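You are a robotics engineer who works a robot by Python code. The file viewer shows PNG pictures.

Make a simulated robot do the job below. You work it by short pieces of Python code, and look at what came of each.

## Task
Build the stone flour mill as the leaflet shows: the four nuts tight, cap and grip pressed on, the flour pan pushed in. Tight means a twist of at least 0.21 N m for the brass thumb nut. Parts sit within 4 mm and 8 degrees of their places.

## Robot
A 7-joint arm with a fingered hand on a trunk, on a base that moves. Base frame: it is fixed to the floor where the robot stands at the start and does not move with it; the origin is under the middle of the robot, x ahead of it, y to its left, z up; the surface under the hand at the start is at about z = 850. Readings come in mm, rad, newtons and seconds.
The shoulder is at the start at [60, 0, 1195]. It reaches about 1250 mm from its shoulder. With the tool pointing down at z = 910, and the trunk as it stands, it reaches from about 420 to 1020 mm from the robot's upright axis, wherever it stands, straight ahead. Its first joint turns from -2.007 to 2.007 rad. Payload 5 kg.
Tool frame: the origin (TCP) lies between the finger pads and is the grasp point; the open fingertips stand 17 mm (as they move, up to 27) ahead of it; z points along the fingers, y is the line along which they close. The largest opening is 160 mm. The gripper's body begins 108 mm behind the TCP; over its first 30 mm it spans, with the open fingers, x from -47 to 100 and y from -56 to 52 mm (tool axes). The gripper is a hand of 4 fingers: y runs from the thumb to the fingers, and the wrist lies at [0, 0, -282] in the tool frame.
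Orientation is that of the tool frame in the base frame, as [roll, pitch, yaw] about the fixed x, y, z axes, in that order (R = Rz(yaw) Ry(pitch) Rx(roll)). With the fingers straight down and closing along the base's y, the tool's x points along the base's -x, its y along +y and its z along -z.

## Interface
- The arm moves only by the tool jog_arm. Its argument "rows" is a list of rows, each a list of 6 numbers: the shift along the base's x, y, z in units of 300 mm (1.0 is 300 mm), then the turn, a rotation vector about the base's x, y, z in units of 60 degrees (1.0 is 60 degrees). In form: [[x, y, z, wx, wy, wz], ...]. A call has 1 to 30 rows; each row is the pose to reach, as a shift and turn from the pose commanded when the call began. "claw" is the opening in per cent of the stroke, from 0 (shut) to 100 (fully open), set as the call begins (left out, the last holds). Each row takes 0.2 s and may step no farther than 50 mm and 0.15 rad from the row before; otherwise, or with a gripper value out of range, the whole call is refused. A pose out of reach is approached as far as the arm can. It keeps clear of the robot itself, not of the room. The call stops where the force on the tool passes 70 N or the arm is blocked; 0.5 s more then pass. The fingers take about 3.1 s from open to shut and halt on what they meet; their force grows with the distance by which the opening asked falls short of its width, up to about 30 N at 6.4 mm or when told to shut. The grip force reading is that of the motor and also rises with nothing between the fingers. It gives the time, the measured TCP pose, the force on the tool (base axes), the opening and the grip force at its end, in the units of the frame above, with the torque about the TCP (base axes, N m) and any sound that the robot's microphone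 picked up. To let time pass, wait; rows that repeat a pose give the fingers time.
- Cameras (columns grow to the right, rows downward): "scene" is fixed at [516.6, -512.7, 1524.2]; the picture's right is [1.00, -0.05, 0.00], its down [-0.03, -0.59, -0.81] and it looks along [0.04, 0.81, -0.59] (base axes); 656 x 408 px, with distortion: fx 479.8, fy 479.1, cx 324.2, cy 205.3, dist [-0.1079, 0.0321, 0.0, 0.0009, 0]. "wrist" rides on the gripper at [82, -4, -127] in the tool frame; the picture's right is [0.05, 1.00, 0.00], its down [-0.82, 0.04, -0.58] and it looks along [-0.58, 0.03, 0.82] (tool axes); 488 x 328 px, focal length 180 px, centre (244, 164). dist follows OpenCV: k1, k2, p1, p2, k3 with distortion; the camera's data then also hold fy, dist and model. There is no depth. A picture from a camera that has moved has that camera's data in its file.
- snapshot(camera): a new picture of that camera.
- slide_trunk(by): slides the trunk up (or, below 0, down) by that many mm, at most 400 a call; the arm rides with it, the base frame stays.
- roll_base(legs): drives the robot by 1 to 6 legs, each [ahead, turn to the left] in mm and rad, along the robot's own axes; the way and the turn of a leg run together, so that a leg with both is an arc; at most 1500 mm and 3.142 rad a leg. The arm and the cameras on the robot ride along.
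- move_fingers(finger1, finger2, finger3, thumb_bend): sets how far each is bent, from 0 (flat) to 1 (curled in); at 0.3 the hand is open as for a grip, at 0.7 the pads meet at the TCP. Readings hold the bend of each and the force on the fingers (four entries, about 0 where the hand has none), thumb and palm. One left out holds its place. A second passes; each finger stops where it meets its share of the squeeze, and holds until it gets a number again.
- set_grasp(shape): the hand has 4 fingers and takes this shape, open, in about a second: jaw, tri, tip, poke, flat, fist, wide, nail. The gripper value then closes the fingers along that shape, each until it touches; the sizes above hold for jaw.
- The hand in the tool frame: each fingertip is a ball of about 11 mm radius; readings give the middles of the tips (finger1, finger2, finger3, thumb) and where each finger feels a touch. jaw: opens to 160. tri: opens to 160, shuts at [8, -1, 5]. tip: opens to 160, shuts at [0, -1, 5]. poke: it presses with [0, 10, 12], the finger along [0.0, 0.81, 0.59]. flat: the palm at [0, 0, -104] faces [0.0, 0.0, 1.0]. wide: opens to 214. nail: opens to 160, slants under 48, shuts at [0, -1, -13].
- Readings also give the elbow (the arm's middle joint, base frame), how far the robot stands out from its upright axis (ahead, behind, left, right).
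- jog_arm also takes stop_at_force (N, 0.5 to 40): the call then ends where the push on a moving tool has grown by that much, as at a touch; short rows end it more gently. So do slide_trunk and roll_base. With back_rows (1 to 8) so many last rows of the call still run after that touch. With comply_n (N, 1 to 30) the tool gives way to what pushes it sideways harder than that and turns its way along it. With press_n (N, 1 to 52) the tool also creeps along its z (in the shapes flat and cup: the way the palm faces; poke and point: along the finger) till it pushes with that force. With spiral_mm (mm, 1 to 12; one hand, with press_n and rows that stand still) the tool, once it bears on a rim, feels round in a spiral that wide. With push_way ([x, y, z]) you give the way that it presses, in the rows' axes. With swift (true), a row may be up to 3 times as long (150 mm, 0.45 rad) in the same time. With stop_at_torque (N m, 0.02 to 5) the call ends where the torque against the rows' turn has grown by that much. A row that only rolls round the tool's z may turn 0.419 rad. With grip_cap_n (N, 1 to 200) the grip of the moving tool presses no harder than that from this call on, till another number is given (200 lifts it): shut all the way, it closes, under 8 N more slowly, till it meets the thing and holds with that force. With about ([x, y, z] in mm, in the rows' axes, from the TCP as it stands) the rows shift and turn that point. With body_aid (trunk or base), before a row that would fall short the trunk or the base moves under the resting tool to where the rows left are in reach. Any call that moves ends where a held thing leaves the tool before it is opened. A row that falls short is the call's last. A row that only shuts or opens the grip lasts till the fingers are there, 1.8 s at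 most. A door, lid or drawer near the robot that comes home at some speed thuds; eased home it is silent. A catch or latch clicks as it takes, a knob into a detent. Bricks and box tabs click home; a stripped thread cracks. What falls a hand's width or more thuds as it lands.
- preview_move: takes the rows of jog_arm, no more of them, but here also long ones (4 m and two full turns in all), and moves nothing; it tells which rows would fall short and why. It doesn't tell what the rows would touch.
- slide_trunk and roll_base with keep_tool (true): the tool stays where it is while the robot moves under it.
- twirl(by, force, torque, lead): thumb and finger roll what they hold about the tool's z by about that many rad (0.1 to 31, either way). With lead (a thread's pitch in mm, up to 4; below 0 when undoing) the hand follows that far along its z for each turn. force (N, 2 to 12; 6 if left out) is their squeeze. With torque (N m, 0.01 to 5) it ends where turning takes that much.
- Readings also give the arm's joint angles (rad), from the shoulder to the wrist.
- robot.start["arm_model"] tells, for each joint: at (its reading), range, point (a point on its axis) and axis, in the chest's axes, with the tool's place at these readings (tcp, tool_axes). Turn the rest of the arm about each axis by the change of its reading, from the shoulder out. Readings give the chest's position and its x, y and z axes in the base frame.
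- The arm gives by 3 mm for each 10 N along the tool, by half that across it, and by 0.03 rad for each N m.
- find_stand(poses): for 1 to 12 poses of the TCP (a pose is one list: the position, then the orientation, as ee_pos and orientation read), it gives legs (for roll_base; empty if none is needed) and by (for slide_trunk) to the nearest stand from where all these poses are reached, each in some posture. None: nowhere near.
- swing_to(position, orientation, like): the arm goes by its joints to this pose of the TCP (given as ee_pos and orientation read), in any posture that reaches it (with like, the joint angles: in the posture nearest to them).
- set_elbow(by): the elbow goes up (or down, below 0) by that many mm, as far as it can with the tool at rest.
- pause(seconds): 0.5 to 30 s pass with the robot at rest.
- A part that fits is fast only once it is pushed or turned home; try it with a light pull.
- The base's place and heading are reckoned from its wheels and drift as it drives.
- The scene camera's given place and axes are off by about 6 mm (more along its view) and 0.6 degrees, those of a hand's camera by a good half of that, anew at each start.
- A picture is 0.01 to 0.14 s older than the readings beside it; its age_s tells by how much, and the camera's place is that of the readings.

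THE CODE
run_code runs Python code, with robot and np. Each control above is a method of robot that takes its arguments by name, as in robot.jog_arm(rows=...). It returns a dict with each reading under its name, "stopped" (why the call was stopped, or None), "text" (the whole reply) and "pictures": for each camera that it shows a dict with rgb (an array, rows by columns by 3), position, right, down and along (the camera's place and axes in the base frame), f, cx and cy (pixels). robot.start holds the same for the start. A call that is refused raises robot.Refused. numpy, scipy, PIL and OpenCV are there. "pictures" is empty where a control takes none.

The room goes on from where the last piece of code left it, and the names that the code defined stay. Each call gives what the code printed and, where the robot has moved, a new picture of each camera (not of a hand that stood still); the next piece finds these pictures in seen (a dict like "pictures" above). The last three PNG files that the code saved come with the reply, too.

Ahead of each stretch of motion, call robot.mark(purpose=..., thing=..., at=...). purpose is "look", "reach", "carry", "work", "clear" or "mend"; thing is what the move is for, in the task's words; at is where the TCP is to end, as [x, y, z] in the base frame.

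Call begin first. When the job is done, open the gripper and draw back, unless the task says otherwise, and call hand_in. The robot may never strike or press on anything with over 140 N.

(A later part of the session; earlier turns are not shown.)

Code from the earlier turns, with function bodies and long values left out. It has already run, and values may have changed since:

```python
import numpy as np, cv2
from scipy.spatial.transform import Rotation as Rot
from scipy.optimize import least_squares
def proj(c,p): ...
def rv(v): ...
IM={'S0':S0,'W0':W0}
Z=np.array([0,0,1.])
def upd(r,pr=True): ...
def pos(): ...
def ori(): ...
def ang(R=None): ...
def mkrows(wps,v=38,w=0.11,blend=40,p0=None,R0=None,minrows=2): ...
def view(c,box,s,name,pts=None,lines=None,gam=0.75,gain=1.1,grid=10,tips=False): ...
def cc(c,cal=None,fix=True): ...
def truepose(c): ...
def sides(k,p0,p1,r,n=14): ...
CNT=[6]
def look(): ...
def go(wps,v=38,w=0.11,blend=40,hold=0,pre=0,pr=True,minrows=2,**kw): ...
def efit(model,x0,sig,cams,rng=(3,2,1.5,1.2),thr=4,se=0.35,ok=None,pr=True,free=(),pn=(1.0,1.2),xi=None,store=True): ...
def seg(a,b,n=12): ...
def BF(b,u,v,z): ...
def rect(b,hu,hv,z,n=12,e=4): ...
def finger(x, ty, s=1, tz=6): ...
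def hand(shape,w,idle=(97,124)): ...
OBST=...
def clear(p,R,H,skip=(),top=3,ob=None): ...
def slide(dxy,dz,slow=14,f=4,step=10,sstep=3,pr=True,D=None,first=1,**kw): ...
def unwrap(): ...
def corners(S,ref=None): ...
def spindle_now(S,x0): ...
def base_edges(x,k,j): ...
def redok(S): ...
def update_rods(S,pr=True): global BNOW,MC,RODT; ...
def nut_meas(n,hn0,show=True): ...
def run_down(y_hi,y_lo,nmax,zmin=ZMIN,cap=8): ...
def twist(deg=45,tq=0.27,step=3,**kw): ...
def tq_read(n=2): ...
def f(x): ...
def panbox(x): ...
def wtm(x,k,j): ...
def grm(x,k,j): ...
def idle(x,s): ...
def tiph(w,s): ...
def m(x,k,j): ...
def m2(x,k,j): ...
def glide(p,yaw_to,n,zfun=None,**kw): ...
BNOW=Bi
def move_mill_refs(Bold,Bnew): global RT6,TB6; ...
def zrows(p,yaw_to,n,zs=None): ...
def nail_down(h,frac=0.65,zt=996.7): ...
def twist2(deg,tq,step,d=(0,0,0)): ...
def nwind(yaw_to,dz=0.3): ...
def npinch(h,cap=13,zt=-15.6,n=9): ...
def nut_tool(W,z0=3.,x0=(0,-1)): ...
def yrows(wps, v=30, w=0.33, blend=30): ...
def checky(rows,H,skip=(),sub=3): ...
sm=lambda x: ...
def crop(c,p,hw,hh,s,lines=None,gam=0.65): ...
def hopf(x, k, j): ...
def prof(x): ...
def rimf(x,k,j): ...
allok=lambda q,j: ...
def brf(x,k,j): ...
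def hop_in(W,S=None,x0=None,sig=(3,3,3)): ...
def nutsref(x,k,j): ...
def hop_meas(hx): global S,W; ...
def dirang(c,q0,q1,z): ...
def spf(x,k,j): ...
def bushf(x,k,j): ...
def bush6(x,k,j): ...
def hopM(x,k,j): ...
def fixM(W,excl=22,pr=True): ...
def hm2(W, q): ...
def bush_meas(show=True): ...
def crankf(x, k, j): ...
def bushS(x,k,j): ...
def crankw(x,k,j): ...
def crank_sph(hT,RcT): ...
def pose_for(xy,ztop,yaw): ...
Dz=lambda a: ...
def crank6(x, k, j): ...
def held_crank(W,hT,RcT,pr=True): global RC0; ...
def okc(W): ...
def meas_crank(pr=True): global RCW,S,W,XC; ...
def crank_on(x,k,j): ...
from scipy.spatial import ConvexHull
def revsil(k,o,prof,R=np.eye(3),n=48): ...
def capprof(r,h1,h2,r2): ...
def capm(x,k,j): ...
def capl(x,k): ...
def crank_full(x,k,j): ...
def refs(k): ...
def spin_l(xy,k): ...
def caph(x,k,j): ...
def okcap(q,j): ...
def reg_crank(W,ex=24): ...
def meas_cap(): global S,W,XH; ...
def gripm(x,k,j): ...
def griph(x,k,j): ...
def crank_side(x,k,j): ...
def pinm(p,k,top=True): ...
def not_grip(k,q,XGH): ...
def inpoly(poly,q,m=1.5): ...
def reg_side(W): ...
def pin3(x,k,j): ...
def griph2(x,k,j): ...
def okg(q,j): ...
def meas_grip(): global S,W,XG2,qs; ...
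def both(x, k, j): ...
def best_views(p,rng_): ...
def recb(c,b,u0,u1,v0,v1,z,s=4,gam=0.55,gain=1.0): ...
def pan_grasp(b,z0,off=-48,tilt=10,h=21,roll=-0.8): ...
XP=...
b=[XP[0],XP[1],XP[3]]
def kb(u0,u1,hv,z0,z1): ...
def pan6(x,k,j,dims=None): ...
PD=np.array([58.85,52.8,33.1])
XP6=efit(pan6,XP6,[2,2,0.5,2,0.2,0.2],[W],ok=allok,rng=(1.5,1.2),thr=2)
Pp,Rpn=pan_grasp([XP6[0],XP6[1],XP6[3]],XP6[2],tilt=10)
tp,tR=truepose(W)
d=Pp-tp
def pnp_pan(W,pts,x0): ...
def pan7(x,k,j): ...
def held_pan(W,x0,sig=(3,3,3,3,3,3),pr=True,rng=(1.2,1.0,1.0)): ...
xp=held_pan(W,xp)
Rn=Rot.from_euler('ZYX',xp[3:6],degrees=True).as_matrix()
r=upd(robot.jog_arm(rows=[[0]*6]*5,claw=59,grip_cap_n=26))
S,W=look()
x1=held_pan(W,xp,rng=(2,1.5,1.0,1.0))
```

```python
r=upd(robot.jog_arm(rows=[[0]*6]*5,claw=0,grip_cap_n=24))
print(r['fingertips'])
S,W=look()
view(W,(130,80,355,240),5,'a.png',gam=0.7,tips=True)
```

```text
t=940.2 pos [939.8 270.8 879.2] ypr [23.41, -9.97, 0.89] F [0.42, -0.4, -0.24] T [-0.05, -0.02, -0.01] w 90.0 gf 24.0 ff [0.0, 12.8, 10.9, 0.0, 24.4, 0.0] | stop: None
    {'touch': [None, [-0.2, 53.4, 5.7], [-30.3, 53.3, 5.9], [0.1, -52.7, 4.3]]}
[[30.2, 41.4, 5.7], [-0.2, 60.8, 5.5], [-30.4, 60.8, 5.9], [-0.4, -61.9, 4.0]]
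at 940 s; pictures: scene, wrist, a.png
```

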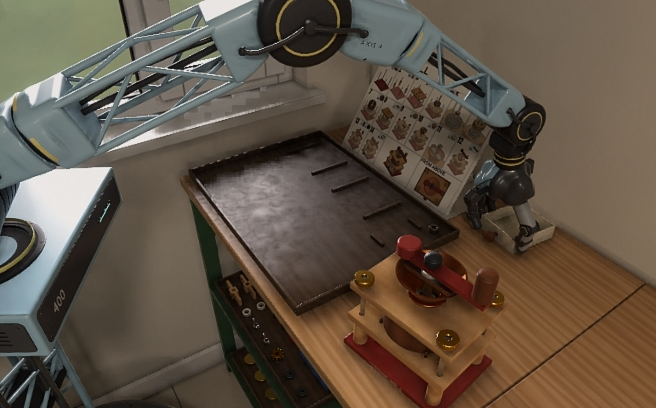

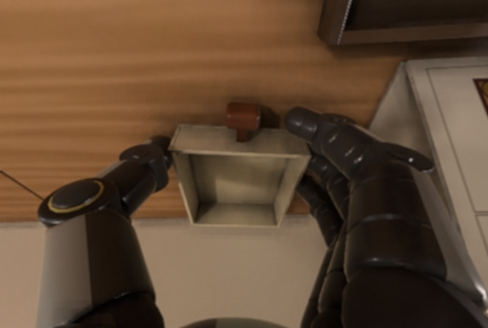

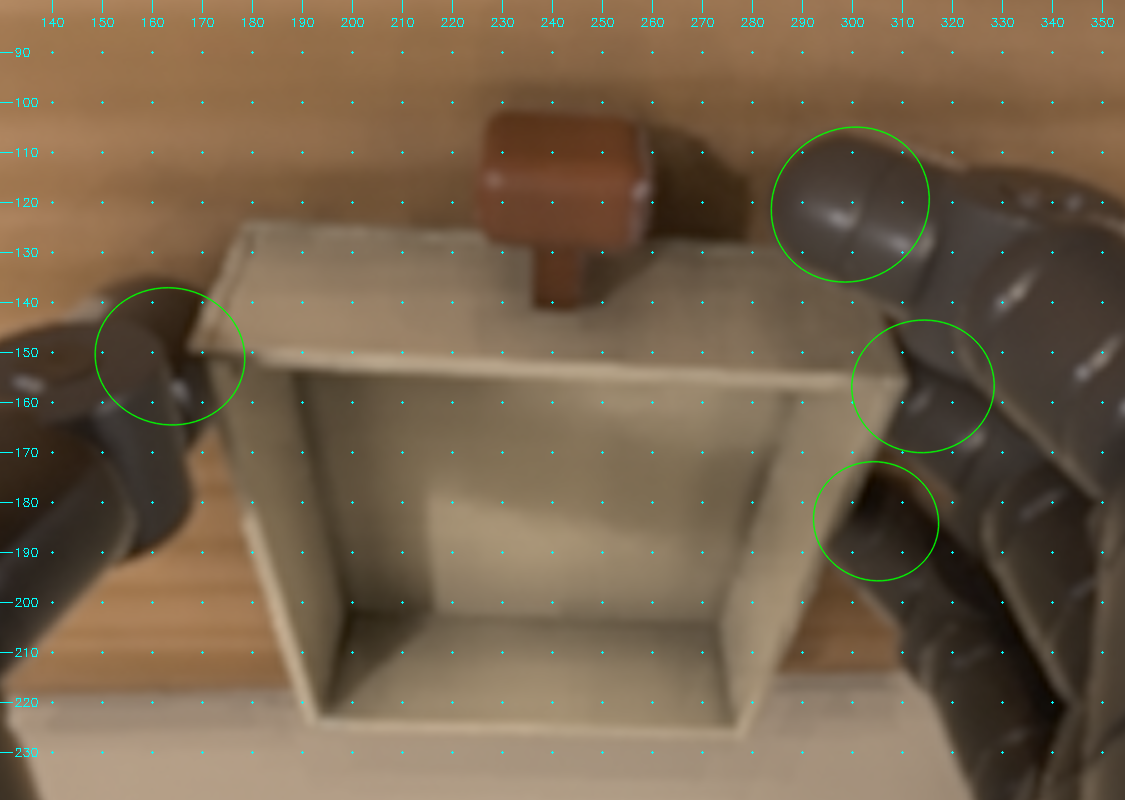

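```python
xs=xp.copy(); xs[:3]-=1.0*np.array([-np.sin(0.407),np.cos(0.407),0])
def held_pan(W,x0,sig=(3,3,3,3,3,3),pr=True,rng=(1.5,1.2,1.0,1.0)):
    return efit(pan7,x0,sig,[W],ok=lambda q,j:(q[:,1]>2)&(q[:,0]>150)&(q[:,0]<335)&~((q[:,0]>280)&(q[:,1]<170)),rng=rng,thr=2,pr=pr)
x1=held_pan(W,xs)
E=lambda x:Rot.from_euler('ZYX',x[3:6],degrees=True).as_matrix()
def to_tool(W,x): tp,tR=truepose(W); return tR.T@(x[:3]-tp),tR.T@E(x)
def from_tool(W,pT,RT_): tp,tR=truepose(W); return np.r_[tp+tR@pT,Rot.from_matrix(tR@RT_).as_euler('ZYX',degrees=True)]
pT,RpT=to_tool(W,x1); print(pT)
robot.mark(purpose='carry',thing='flour pan',at=BF(BNOW,-111,0,891).tolist())
r=upd(robot.jog_arm(rows=[[x/300,y/300,z/300,0,0,0] for x,y,z in ((0,0,4),(0,-0.5,13),(-1,-2,26),(-3,-4,40))]))
S,W=look(); x2=held_pan(W,from_tool(W,pT,RpT),rng=(2.5,1.5,1.2,1.0)); print(to_tool(W,x2)[0])
view(W,(130,80,355,240),5,'a.png',gam=0.7,lines=pan7(x2,cc(W),0))
```

```text
fit [985.14 289.01 851.87  23.09  -0.07  -0.26] sd [0.29 0.13 0.21 0.19 0.15 0.29] n 86 mad 0.1 []
[-43.37  -1.85  35.35]
t=941.5 pos [935.8 266.7 918.9] ypr [23.41, -9.85, 0.89] F [-0.4, -0.4, -2.2] T [-0.05, 0.08, 0.0] w 90.1 gf 23.7 ff [0.0, 12.9, 10.8, 0.0, 23.5, 0.1] | stop: None
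    {'touch': [None, [0.8, 53.2, 5.8], [-29.9, 53.1, 6.0], [0.7, -53.2, 4.3]]}
fit [980.25 285.09 890.7   22.87   1.44   0.13] sd [0.4  0.13 0.3  0.19 0.17 0.29] n 76 mad 0.09 []
[-42.56  -1.35  36.  ]
at 941 s; pictures: scene, wrist, a.png
```

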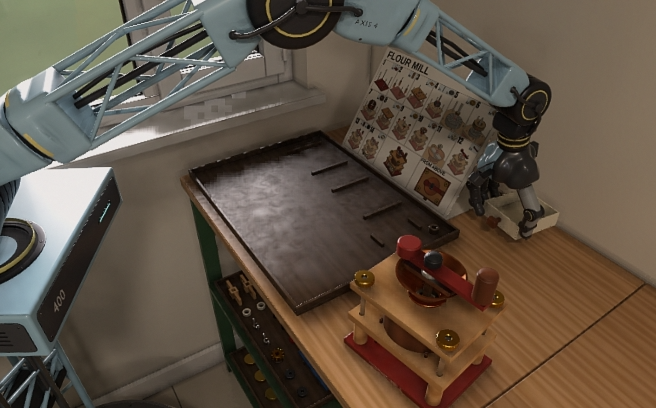

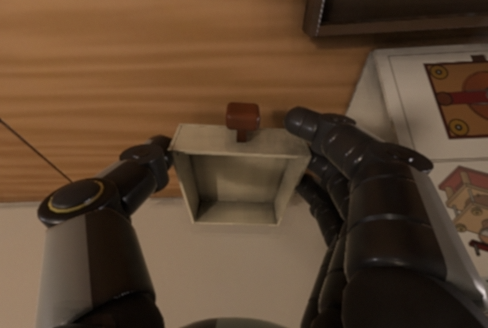

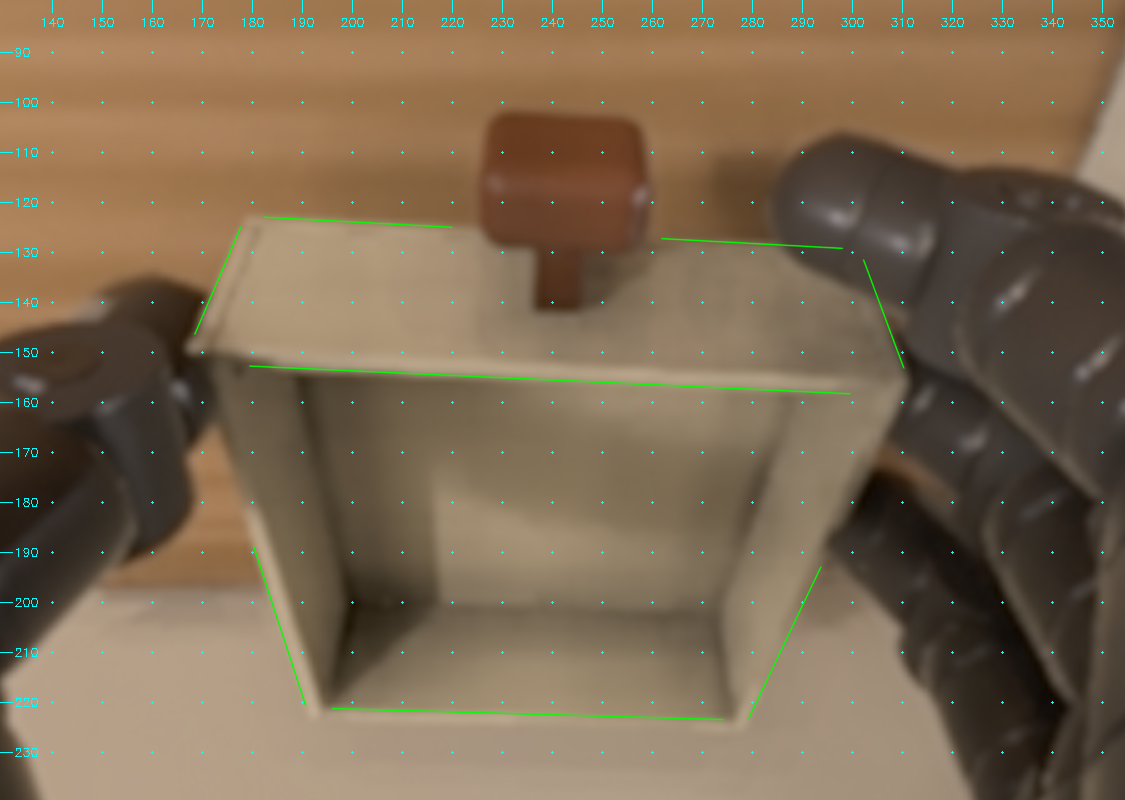

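```python
pT,RpT=to_tool(W,x2)
def pan_sph(pT,RpT):
    hl,hw,h=PD; P=[]
    for z in (3,16,30):
        P+=[[u,s*(hw-3),z,3] for u in np.linspace(-hl+3,hl-3,14) for s in (1,-1)]+[[s*(hl-3),v,z,3] for v in np.linspace(-hw+3,hw-3,12) for s in (1,-1)]
    P+=[[u,v,3,3] for u in np.linspace(-45,45,7) for v in np.linspace(-40,40,6)]+[[-78,0,16.5,12]]
    P=np.array(P,float); return np.c_[pT+P[:,:3]@RpT.T,P[:,3]]
HP_=np.vstack([hand('jaw',101),finger(30,41),pan_sph(pT,RpT)])
OBST.pop('pan',None); OBST.pop('knob',None)
def pan_pose(u,v,zb,pitch=0,b=None):
    b=BNOW if b is None else b
    R=Rot.from_euler('ZYX',[b[2],pitch,0],degrees=True).as_matrix()@RpT.T; return BF(b,u,v,zb)-R@pT,R
pe,Re=pan_pose(-158,0,872); print(pe,ang(Re))
Rm_=Dz(-8)@Re
wps=[(np.array([885,195,1060]),Dz(4)@ori()),(np.array([760,105,1135]),Rm_),(BF(BNOW,-218,22,1135),Re),(pe+[-3,-1,70],Re),(pe,Re)]
rows=mkrows(wps,v=36,blend=[70,70,55,40]); print(len(rows))
for i,rw in enumerate(rows):
    rw=np.array(rw); print(i,(pos()+rw[:3]*300).round(),clear(pos()+rw[:3]*300,rv(rw[3:]*np.radians(60))@ori(),HP_,top=1))
print(robot.preview_move(rows=rows)['text'][:400])
```

```text
[ 531.03 -148.45  898.98] [ 39.17 -11.29   0.74]
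27
0 [933. 263. 927.] [(25.2, 'leaf', [0, 68, -18])]
1 [925. 251. 949.] [(33.9, 'leaf', [-30, 68, -18])]
2 [914. 236. 980.] [(47.5, 'leaf', [-30, 68, -18])]
3 [ 903.  220. 1010.] [(69.1, 'leaf', [-30, 62, 6])]
4 [ 888.  204. 1038.] [(88.2, 'leaf', [-90, 48, 43])]
5 [ 869.  186. 1063.] [(98.5, 'leaf', [-98, 48, 45])]
6 [ 846.  167. 1083.] [(117.8, 'leaf', [-98, 48, 45])]
7 [ 820.  148. 1099.] [(119.3, 'nFL', [31, 0, 5])]
8 [ 794.  129. 1114.] [(105.8, 'hopM', [31, 0, 5])]
9 [ 767.  108. 1125.] [(84.3, 'crankwt', [31, 0, 5])]
10 [ 740.   85. 1132.] [(59.9, 'crankwt', [31, 0, 5])]
11 [ 714.   61. 1135.] [(44.0, 'crankwt', [31, 0, 5])]
12 [ 689.   36. 1135.] [(35.7, 'cap', [12, -50, 21])]
13 [ 663.   11. 1135.] [(35.4, 'cap', [-13, -51, 26])]
14 [ 637.  -14. 1135.] [(35.4, 'cap', [-43, -41, 32])]
15 [ 611.  -39. 1135.] [(35.4, 'cap', [-72, -42, 38])]
16 [ 586.  -64. 1135.] [(35.4, 'cap', [-98, -34, 44])]
17 [ 560.  -89. 1135.] [(46.5, 'crankwt', [-98, 3, 44])]
18 [ 534. -114. 1133.] [(71.5, 'crankwt', [-98, 3, 44])]
19 [ 516. -135. 1112.] [(70.6, 'hopM', [-98, -25, 44])]
20 [ 515. -142. 1077.] [(56.8, 'nNL', [-98, 48, 45])]
21 [ 520. -145. 1042.] [(40.2, 'nNL', [-98, 48, 45])]
22 [ 524. -147. 1006.] [(34.5, 'board', [-100, -52, 30])]
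23 [ 527. -149.  971.] [(34.1, 'board', [-103, -51, 17])]
24 [ 529. -149.  935.] [(31.1, 'deck', [-100, -52, 30])]
25 [ 531. -149.  908.] [(27.0, 'table', [-47, -51, 33])]
26 [ 531. -148.  899.] [(18.0, 'table', [-47, -51, 33])]
every row is in reach
fingertips at the last pose, as now bent (base frame): [[482.0, -136.0, 889.0], [492.0, -102.0, 895.0], [515.0, -83.0, 901.0], [570.0, -197.0, 895.0]]
at 941 s; pictures: scene, wrist
```

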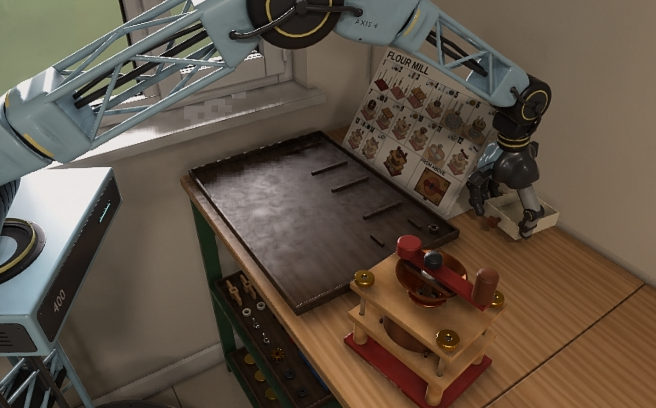

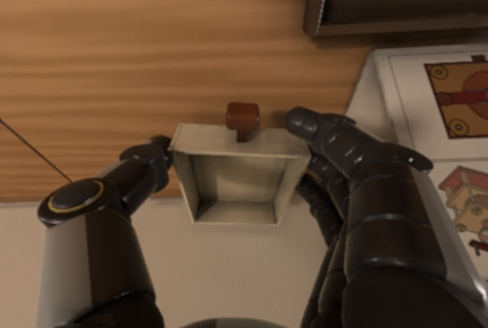

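```python
pe,Re=pan_pose(-156,0,876)
wps=[(np.array([885,195,1060]),Dz(4)@ori()),(np.array([760,105,1135]),Rm_),(BF(BNOW,-216,22,1135),Re),(pe+[-4,-2,70],Re),(pe,Re)]
r=go(wps,v=36,blend=[70,70,55,40]); unwrap()
S,W=look()
x3=held_pan(W,from_tool(W,pT,RpT),rng=(3,2,1.2,1.0)); print(to_tool(W,x3)[0])
def rails(b): 
    L=[np.array([BF(b,u,s*v,z) for u,v in ((-41,55),(43,55),(43,60),(-41,60),(-41,55))]) for s in (1,-1) for z in (863.6,869)]
    return L+rect(b,74.9,100.3,863.6,12,0)
view(W,(130,80,355,290),5,'a.png',gam=0.6,lines=pan7(x3,cc(W),0)+rails(BNOW))
view(S,(250,270,470,408),5,'b.png',gam=0.6,lines=pan7(x3,cc(S),0)+rails(BNOW))
```

```text
t=947.2 pos [ 531.7 -148.8  903.5] ypr [39.4, -11.52, 0.84] F [1.2, 0.0, -1.9] T [-0.06, 0.01, -0.02] w 90.2 gf 23.7 ff [0.0, 12.8, 10.7, 0.0, 23.5, 0.1] | stop: None
    {'touch': [None, [0.7, 52.9, 5.9], [-30.4, 52.8, 6.0], [0.0, -53.1, 4.0]]}
fit [ 570.32 -117.38  875.1    39.49   -1.78    1.04] sd [0.33 0.21 0.26 0.24 0.18 0.32] n 80 mad 0.19 []
[-43.12  -0.78  37.76]
at 947 s; pictures: scene, wrist, a.png, b.png
```

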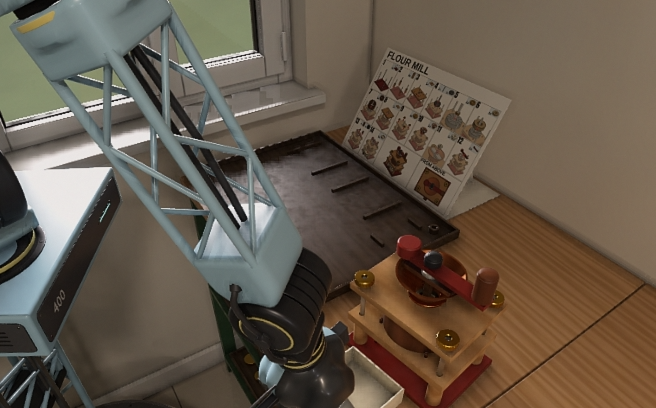

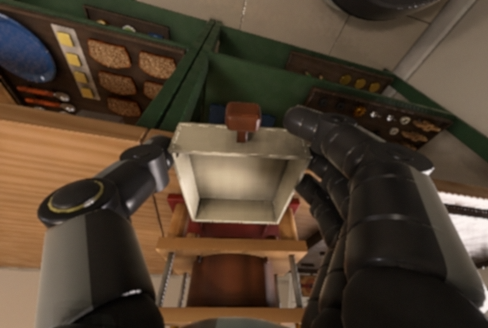

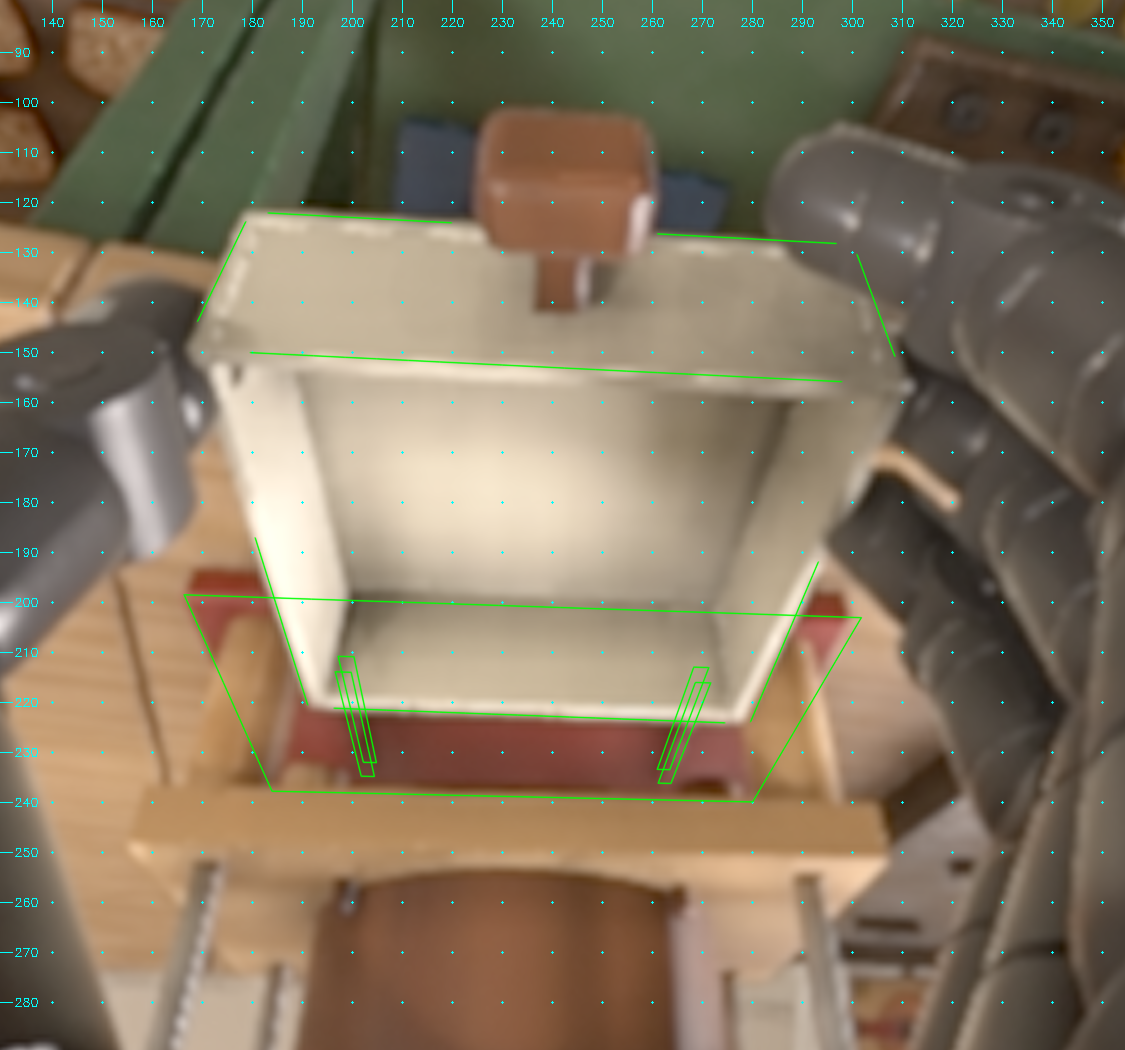

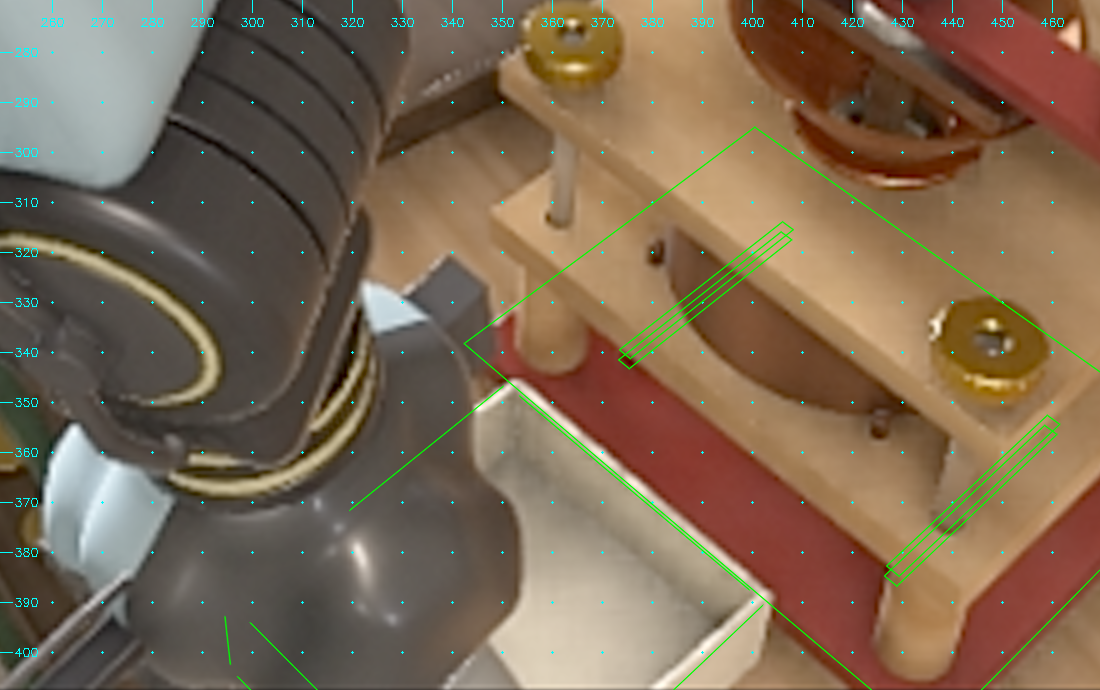

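```python
def millfront(x,k,j):
    b=x[:3]; L=[seg(BF(b,-70.1,-90,z),BF(b,-70.1,90,z),24) for z in (916.3,930.3)]
    for s in (1,-1):
        L+=[seg(BF(b,-70.1,s*95.7,918),BF(b,-70.1,s*95.7,929),6),seg(BF(b,-66,s*95.7,930.3),BF(b,-30,s*95.7,930.3),8)]
        L+=sides(k,BF(b,-54.8,s*78.1,936),BF(b,-54.8,s*78.1,975),3.9,12)
        L+=[seg(BF(b,-74.9,s*89,855.5),BF(b,-74.9,s*99,855.5),5),seg(BF(b,-74.9,s*100.3,856),BF(b,-74.9,s*100.3,863),5),seg(BF(b,-72,s*100.3,863.6),BF(b,-50,s*100.3,863.6),7)]
    return L
def mill_scene(x,k,j):
    b=x[:3]; return [seg(BF(b,-74.9,-70,863.6),BF(b,-74.9,80,863.6),30),seg(BF(b,-50,-100.3,855.5),BF(b,70,-100.3,855.5),24),seg(BF(b,74.9,-97,863.6),BF(b,74.9,-78,863.6),8)]+sides(k,BF(b,-54.8,78.1,867),BF(b,-54.8,78.1,884),12,8)+sides(k,BF(b,-54.8,-78.1,867),BF(b,-54.8,-78.1,884),12,8)+[seg(BF(b,-70.1,-90,916.3),BF(b,-70.1,90,916.3),24)]
Sclean=IM['S%d'%(CNT[0]-1)]
BM=efit(mill_scene,BNOW,[2,2,1],[Sclean],ok=lambda q,j:q[:,1]<404,rng=(2,1.5,1.2),thr=2.5)
def reg_front(W,pr=True):
    W.pop('fix',None); k=cc(W); xx=from_tool(W,pT,RpT); hl,hw,h=PD
    C=np.array([[a*hl,b_*hw,z] for a in (1,-1) for b_ in (1,-1) for z in (0,h)])@E(xx).T+xx[:3]; q=proj(k,C); poly_=q[ConvexHull(q).vertices]
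    efit(lambda x,k,j:millfront(BM,k,j),[0.],[1.],[W],ok=lambda q,j:~inpoly(poly_,q,2)&(q[:,1]<312)&(q[:,0]>150)&(q[:,0]<318),rng=(3,2,1.5,1.2),thr=2.5,free=(0,),pn=(1.5,1.5),pr=pr)
reg_front(W)
hl,hw,h=PD; M=np.array([[-hl,-hw,h],[-hl,hw,h],[hl,-hw,h],[hl,hw,h],[-hl,-hw,0]])
def pan_far(x,k,j):
    R=E(x); o=np.array(x[:3]); P=lambda u,v,z:o+R@np.array([u,v,z],float)
    if j==0: return [seg(P(0,s*hw,h),P(hl-4,s*hw,h),14) for s in (1,-1)]+[seg(P(hl,-hw+6,h),P(hl,hw-6,h),16)]+[seg(P(-hl,-18,0),P(-hl,-hw+3,0),10),seg(P(-hl,18,0),P(-hl,35,0),6),seg(P(-hl,-hw,3),P(-hl,-hw,h-3),8)]
    return [seg(P(hl,-hw+4,h),P(hl,hw-4,h),22),seg(P(hl,-hw,6),P(hl,-hw,h-3),8),seg(P(hl-16,hw,h),P(hl-2,hw,h),5)]
x3=efit(pan_far,from_tool(W,pT,RpT),[0.6,0.6,0.6,0.6,1,0.5],[W,S],ok=lambda q,j:q[:,1]<404,rng=(1.5,1.2,1.0),thr=2.5)
def in_mill(p,b=None):
    b=BM if b is None else b; t=np.radians(b[2]); d=np.atleast_2d(p)-[b[0],b[1],0]; return np.c_[d@[np.cos(t),np.sin(t),0],d@[-np.sin(t),np.cos(t),0],d[:,2]].round(2)
print('prior',from_tool(W,pT,RpT)); print('centre',in_mill(x3[:3]),'yaw',x3[3]-BM[2],'far corners',in_mill(x3[:3]+np.array([[hl,hw,0],[hl,-hw,0]])@E(x3).T))
view(W,(140,110,330,320),5,'a.png',gam=0.6,lines=pan_far(x3,cc(W),0)+millfront(BM,cc(W),0))
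view(S,(330,300,500,408),6,'b.png',gam=0.6,lines=pan_far(x3,cc(S),1)+mill_scene(BM,cc(S),0))
```

```text
fit [692.95 -19.22  38.33] sd [0.15 0.18 0.12] n 106 mad 0.19 []
fit [0.] sd [1.] n 124 mad 0.25 [[-1.22, 1.06, 0.0]]
fit [ 568.1  -117.29  875.61   38.9     0.08    0.48] sd [0.27 0.19 0.25 0.19 0.24 0.26] n 78 mad 0.17 []
prior [ 568.78 -117.35  876.71   38.87   -0.22    0.04]
centre [[-158.76    0.5   875.61]] yaw 0.5661695019087603 far corners [[-100.44   53.88  875.97]
 [ -99.39  -51.71  875.08]]
at 947 s; pictures: a.png, b.png
```

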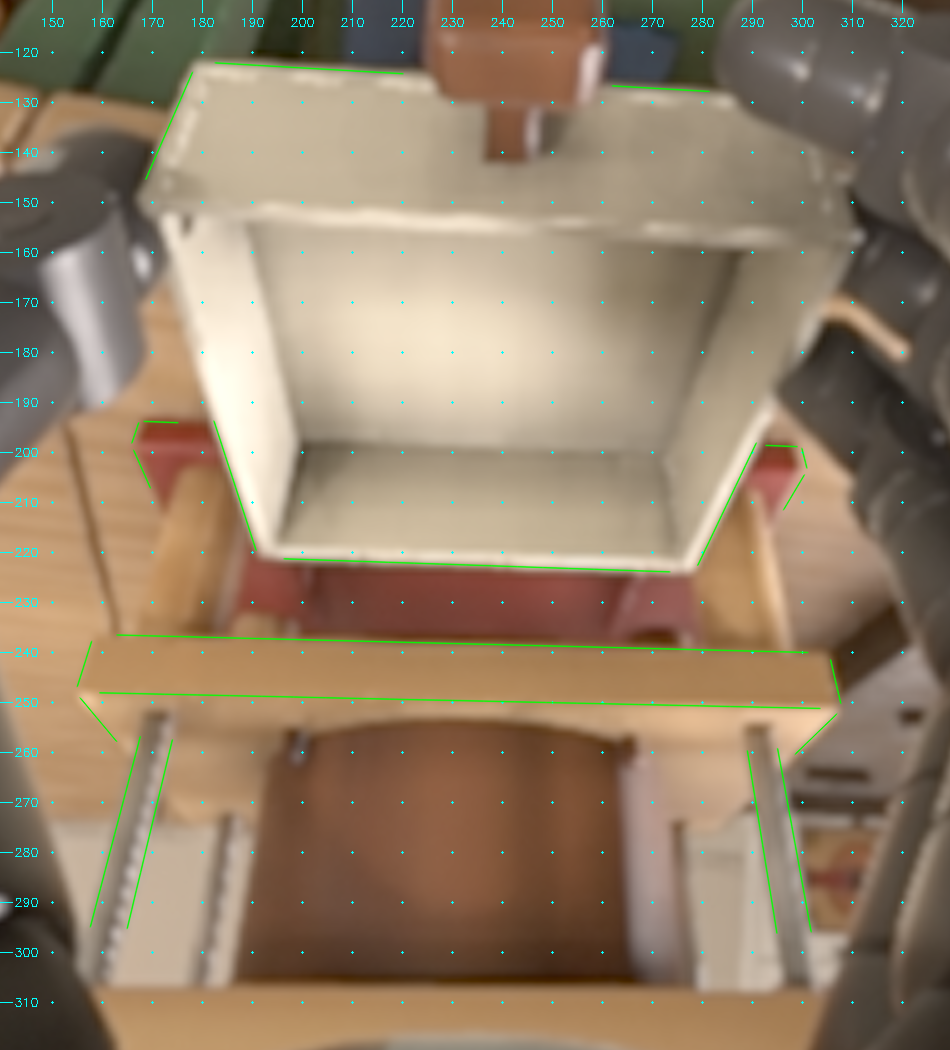

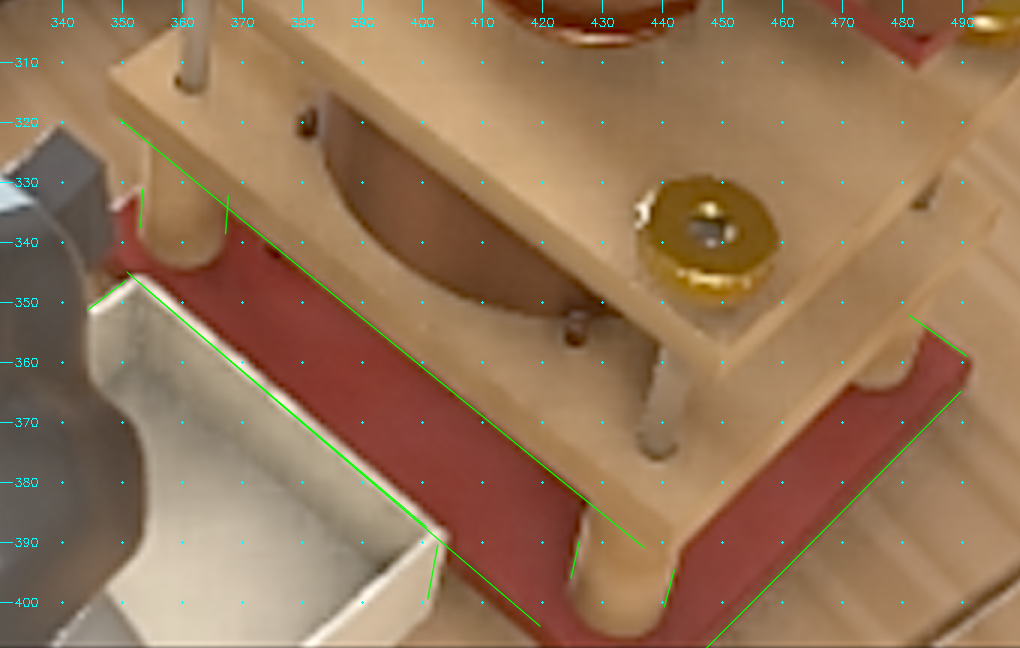

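```python
xcur=from_tool(W,pT,RpT); xcur[:3]=(xcur[:3]+x3[:3])/2; xcur[3:]=(xcur[3:]+x3[3:])/2
pT,RpT=to_tool(W,xcur); tp,tR=truepose(W)
pg,Rg2=pan_pose(-106,0,867.6,0,BM); d=pg-tp; D=Rg2@tR.T; print(d,np.degrees(Rot.from_matrix(D).as_rotvec()))
w=Rot.from_matrix(D).as_rotvec()/np.radians(60)
rows=[[d[0]*s/300,d[1]*s/300,d[2]*t/300]+list(w*min(1,2*s)) for s,t in ((0.04,0.1),(0.13,0.35),(0.25,0.6),(0.38,0.8),(0.51,0.93),(0.64,1),(0.77,1),(0.9,1),(1,1))]
r=upd(robot.jog_arm(rows=rows,stop_at_force=4))
def meas_pan(fit=True):
    global S,W,xcur
    S,W=look(); reg_front(W); xcur=from_tool(W,pT,RpT)
    xf=efit(lambda x,k,j:pan_far(x,k,0),xcur,[0.6,0.6,0.6,0.6,1,0.5],[W],ok=lambda q,j:q[:,1]<proj(cc(W),BF(BM,-70,0,916))[1]-4,rng=(1.5,1.2,1.0),thr=2.5,pr=False)
    for x in (xcur,xf): print('centre',in_mill(x[:3]),'yaw',(x[3]-BM[2]).round(2),x[4:].round(2),'far',in_mill(x[:3]+np.array([[hl,hw,0],[hl,-hw,0]])@E(x).T).tolist())
    view(W,(120,90,350,290),5,'a.png',gam=0.6,lines=pan_far(xf,cc(W),0)+millfront(BM,cc(W),0))
    view(S,(310,290,490,408),6,'b.png',gam=0.6,lines=panbox([xf[0],xf[1],xf[3],hl,hw,xf[2],h])[1:])
meas_pan()
```

```text
[41.01 32.85 -8.5 ] [-0.25 -0.11 -0.55]
t=949.9 pos [ 571.6 -115.8  895.7] ypr [38.88, -11.69, 0.66] F [-0.3, 0.3, -0.7] T [0.04, 0.0, 0.04] w 88.2 gf 23.7 ff [0.0, 12.0, 11.1, 0.1, 22.8, 0.1] | stop: None
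    {'touch': [None, [-0.4, 52.8, 5.9], [-29.8, 53.3, 5.1], [0.1, -52.4, 3.9]]}
fit [0.] sd [1.] n 74 mad 0.17 [[0.63, 0.55, -0.78]]
centre [[-105.52   -0.66  867.72]] yaw -0.03 [-0.24  0.19] far [[-46.65, 52.11, 868.15], [-46.7, -53.49, 867.8]]
centre [[-106.22   -1.41  867.37]] yaw -0.31 [1.   0.37] far [[-47.08, 51.07, 866.69], [-47.67, -54.53, 866.0]]
at 950 s; pictures: scene, wrist, a.png, b.png
```

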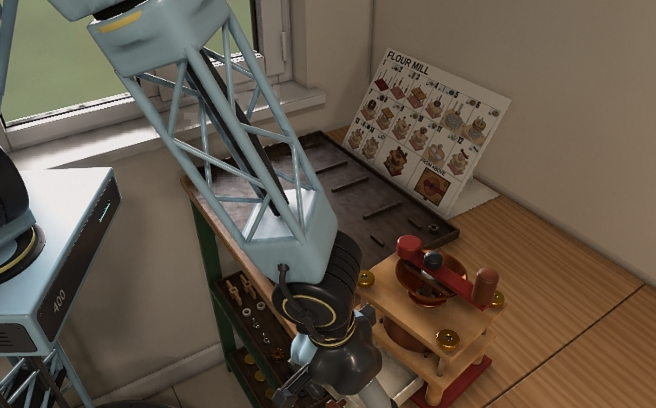

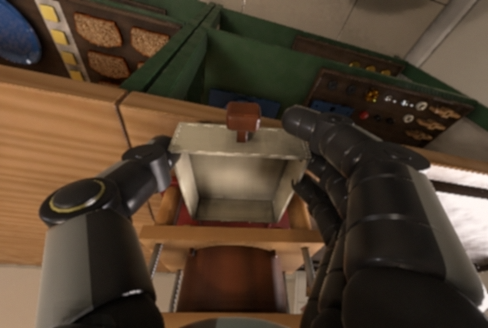

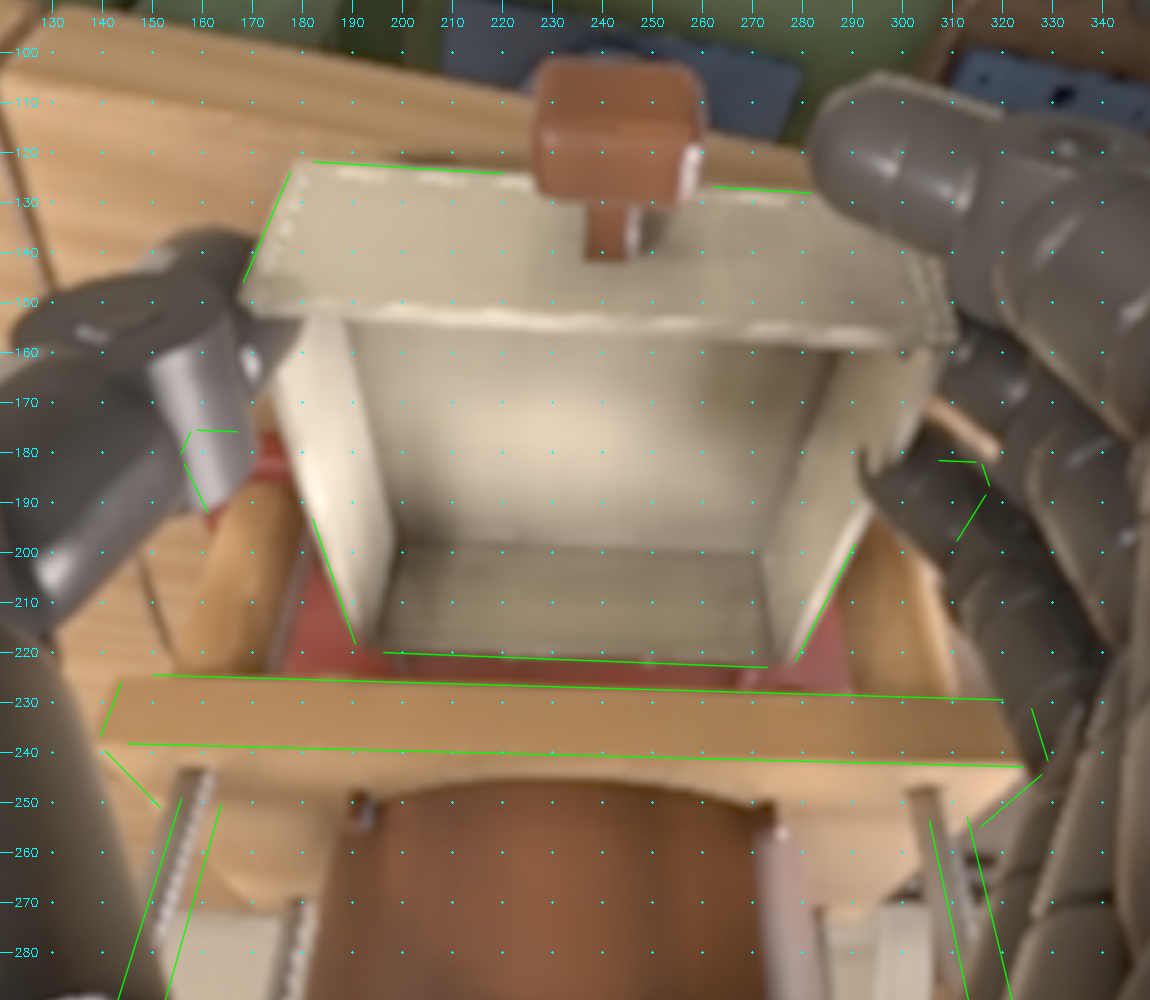

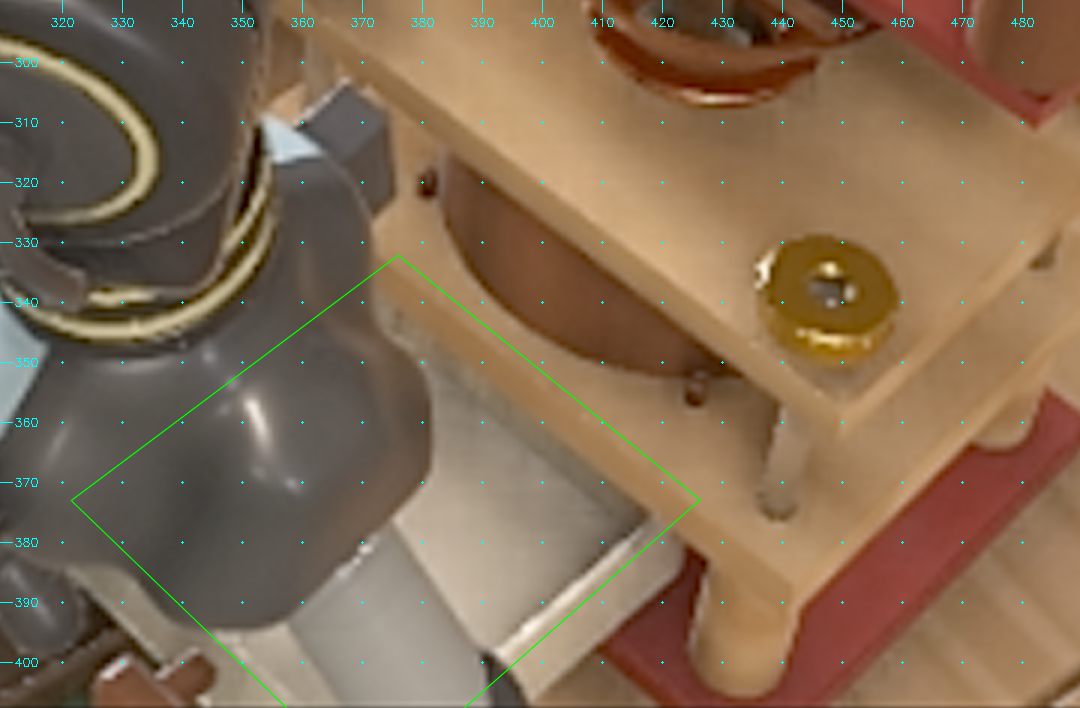

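```python
eu=np.array([np.cos(np.radians(BM[2])),np.sin(np.radians(BM[2])),0]); ev=np.array([-eu[1],eu[0],0])
tp,tR=truepose(W)
print(clear(tp+eu*42-Z*3,tR,np.vstack([hand('jaw',114)]),top=4))
rows=[list((eu*s+ev*0.5*min(1,s/4)-Z*z)/300)+[0,0,0] for s,z in ((2,0),(5,0),(8,0),(12,0),(17,0),(22,0),(27,0),(32,0.2),(37,0.6),(41.5,1))]
r=upd(robot.jog_arm(rows=rows,stop_at_force=3.5))
meas_pan()
```

```text
[(6.3, 'deck', [-30, 73, -18]), (6.7, 'sNL', [-30, 68, 6]), (15.8, 'table', [30, 68, 6]), (16.7, 'base', [-30, 68, 6])]
t=952.3 pos [604.5 -88.1 895.1] ypr [38.88, -11.86, 0.78] F [0.0, 0.3, -0.8] T [0.05, -0.03, 0.03] w 88.2 gf 24.3 ff [0.0, 12.2, 10.9, 0.1, 22.9, 0.0] | stop: None
    {'touch': [None, [1.1, 52.5, 6.3], [-30.2, 52.4, 7.4], [0.7, -53.1, 3.7]]}
fit [0.] sd [1.] n 14 mad 0.13 [[-0.43, -0.31, -0.51]]
centre [[-63.82   0.7  867.54]] yaw -0.0 [-0.41  0.28] far [[-4.97, 53.5, 868.22], [-4.98, -52.1, 867.7]]
centre [[-64.11  -0.1  867.26]] yaw -0.09 [-0.02  0.55] far [[-5.17, 52.61, 867.79], [-5.34, -52.99, 866.78]]
at 952 s; pictures: scene, wrist, a.png, b.png
```

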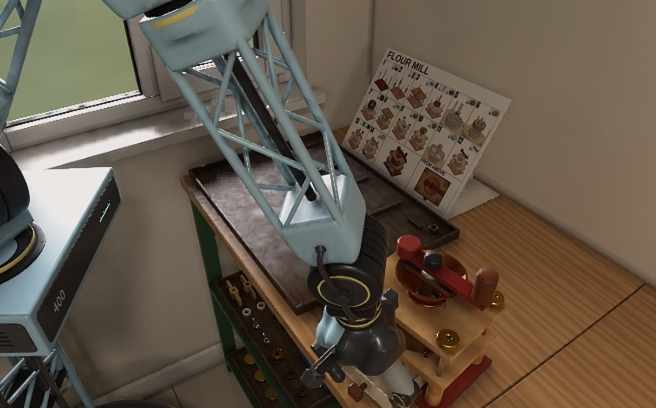

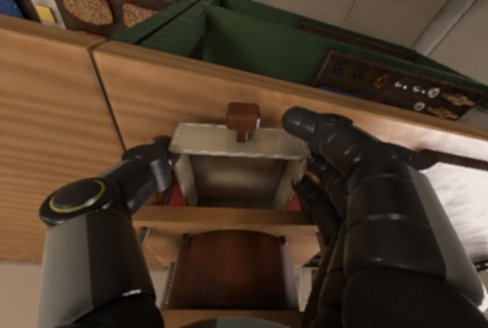

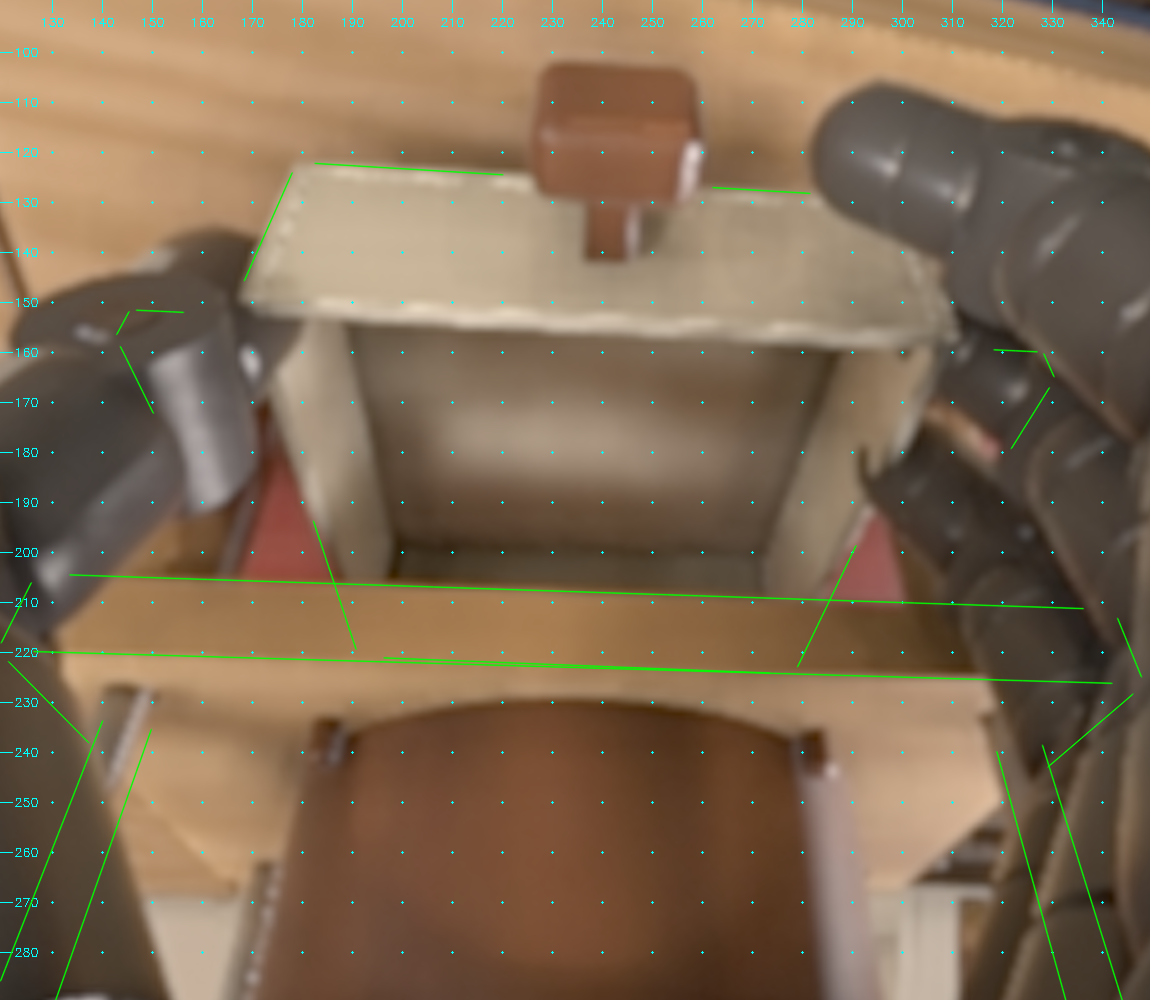

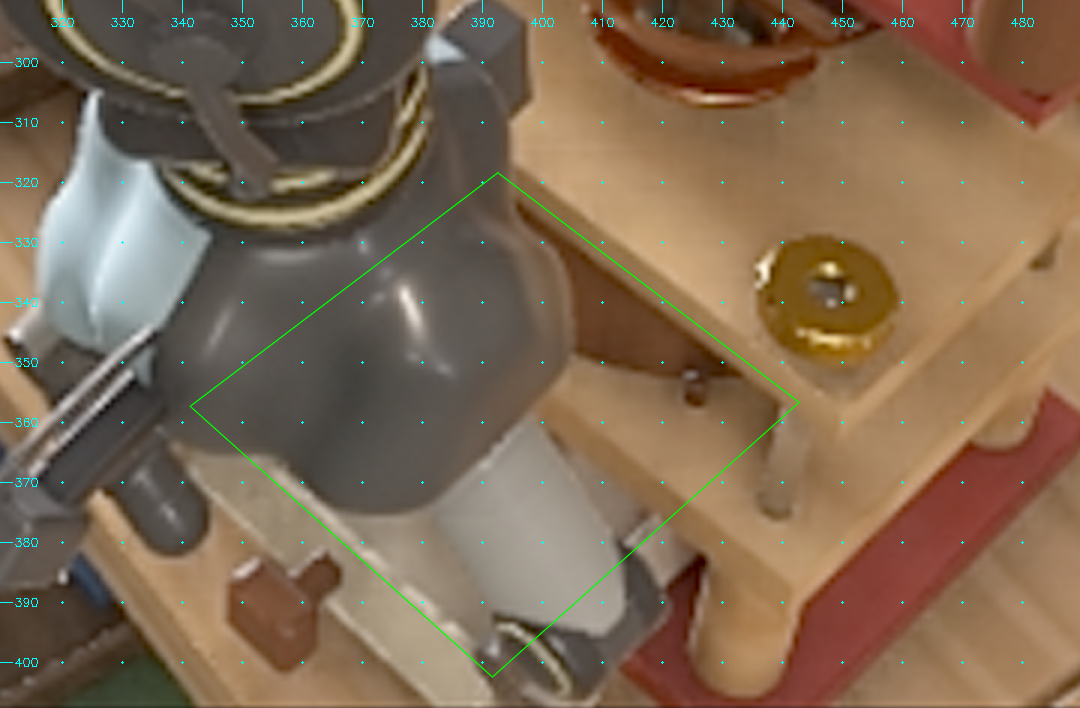

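```python
rows=[list((eu*s-Z*z)/300)+[0,0,0] for s,z in ((1.5,0.5),(3,1.5),(3.5,2.7),(3.5,3.8),(3.5,4.8))]
r=upd(robot.jog_arm(rows=rows,stop_at_force=3))
meas_pan()
```

```text
t=953.7 pos [607.5 -87.2 892.7] ypr [38.77, -11.86, 0.66] F [-0.2, -0.4, 0.4] T [0.09, -0.09, 0.0] w 88.2 gf 24.5 ff [0.0, 12.4, 10.9, 0.0, 23.2, 0.0] | stop: stopped in row 4: the force on the tool changed by as much as was asked; the commanded pose now lies on the row's line, as far along as the tool got
    {'touch': [None, [-0.4, 53.4, 6.2], [-30.0, 52.7, 6.2], [0.4, -53.3, 4.0]]}
fit [0.] sd [1.] n 14 mad 0.18 [[-0.1, -0.07, -0.05]]
centre [[-60.5   -0.64 865.6 ]] yaw -0.14 [-0.42  0.16] far [[-1.52, 52.02, 866.17], [-1.77, -53.58, 865.88]]
centre [[-60.48  -0.97 865.3 ]] yaw -0.45 [0.02 0.41] far [[-1.22, 51.37, 865.65], [-2.04, -54.22, 864.9]]
at 954 s; pictures: scene, wrist, a.png, b.png
```

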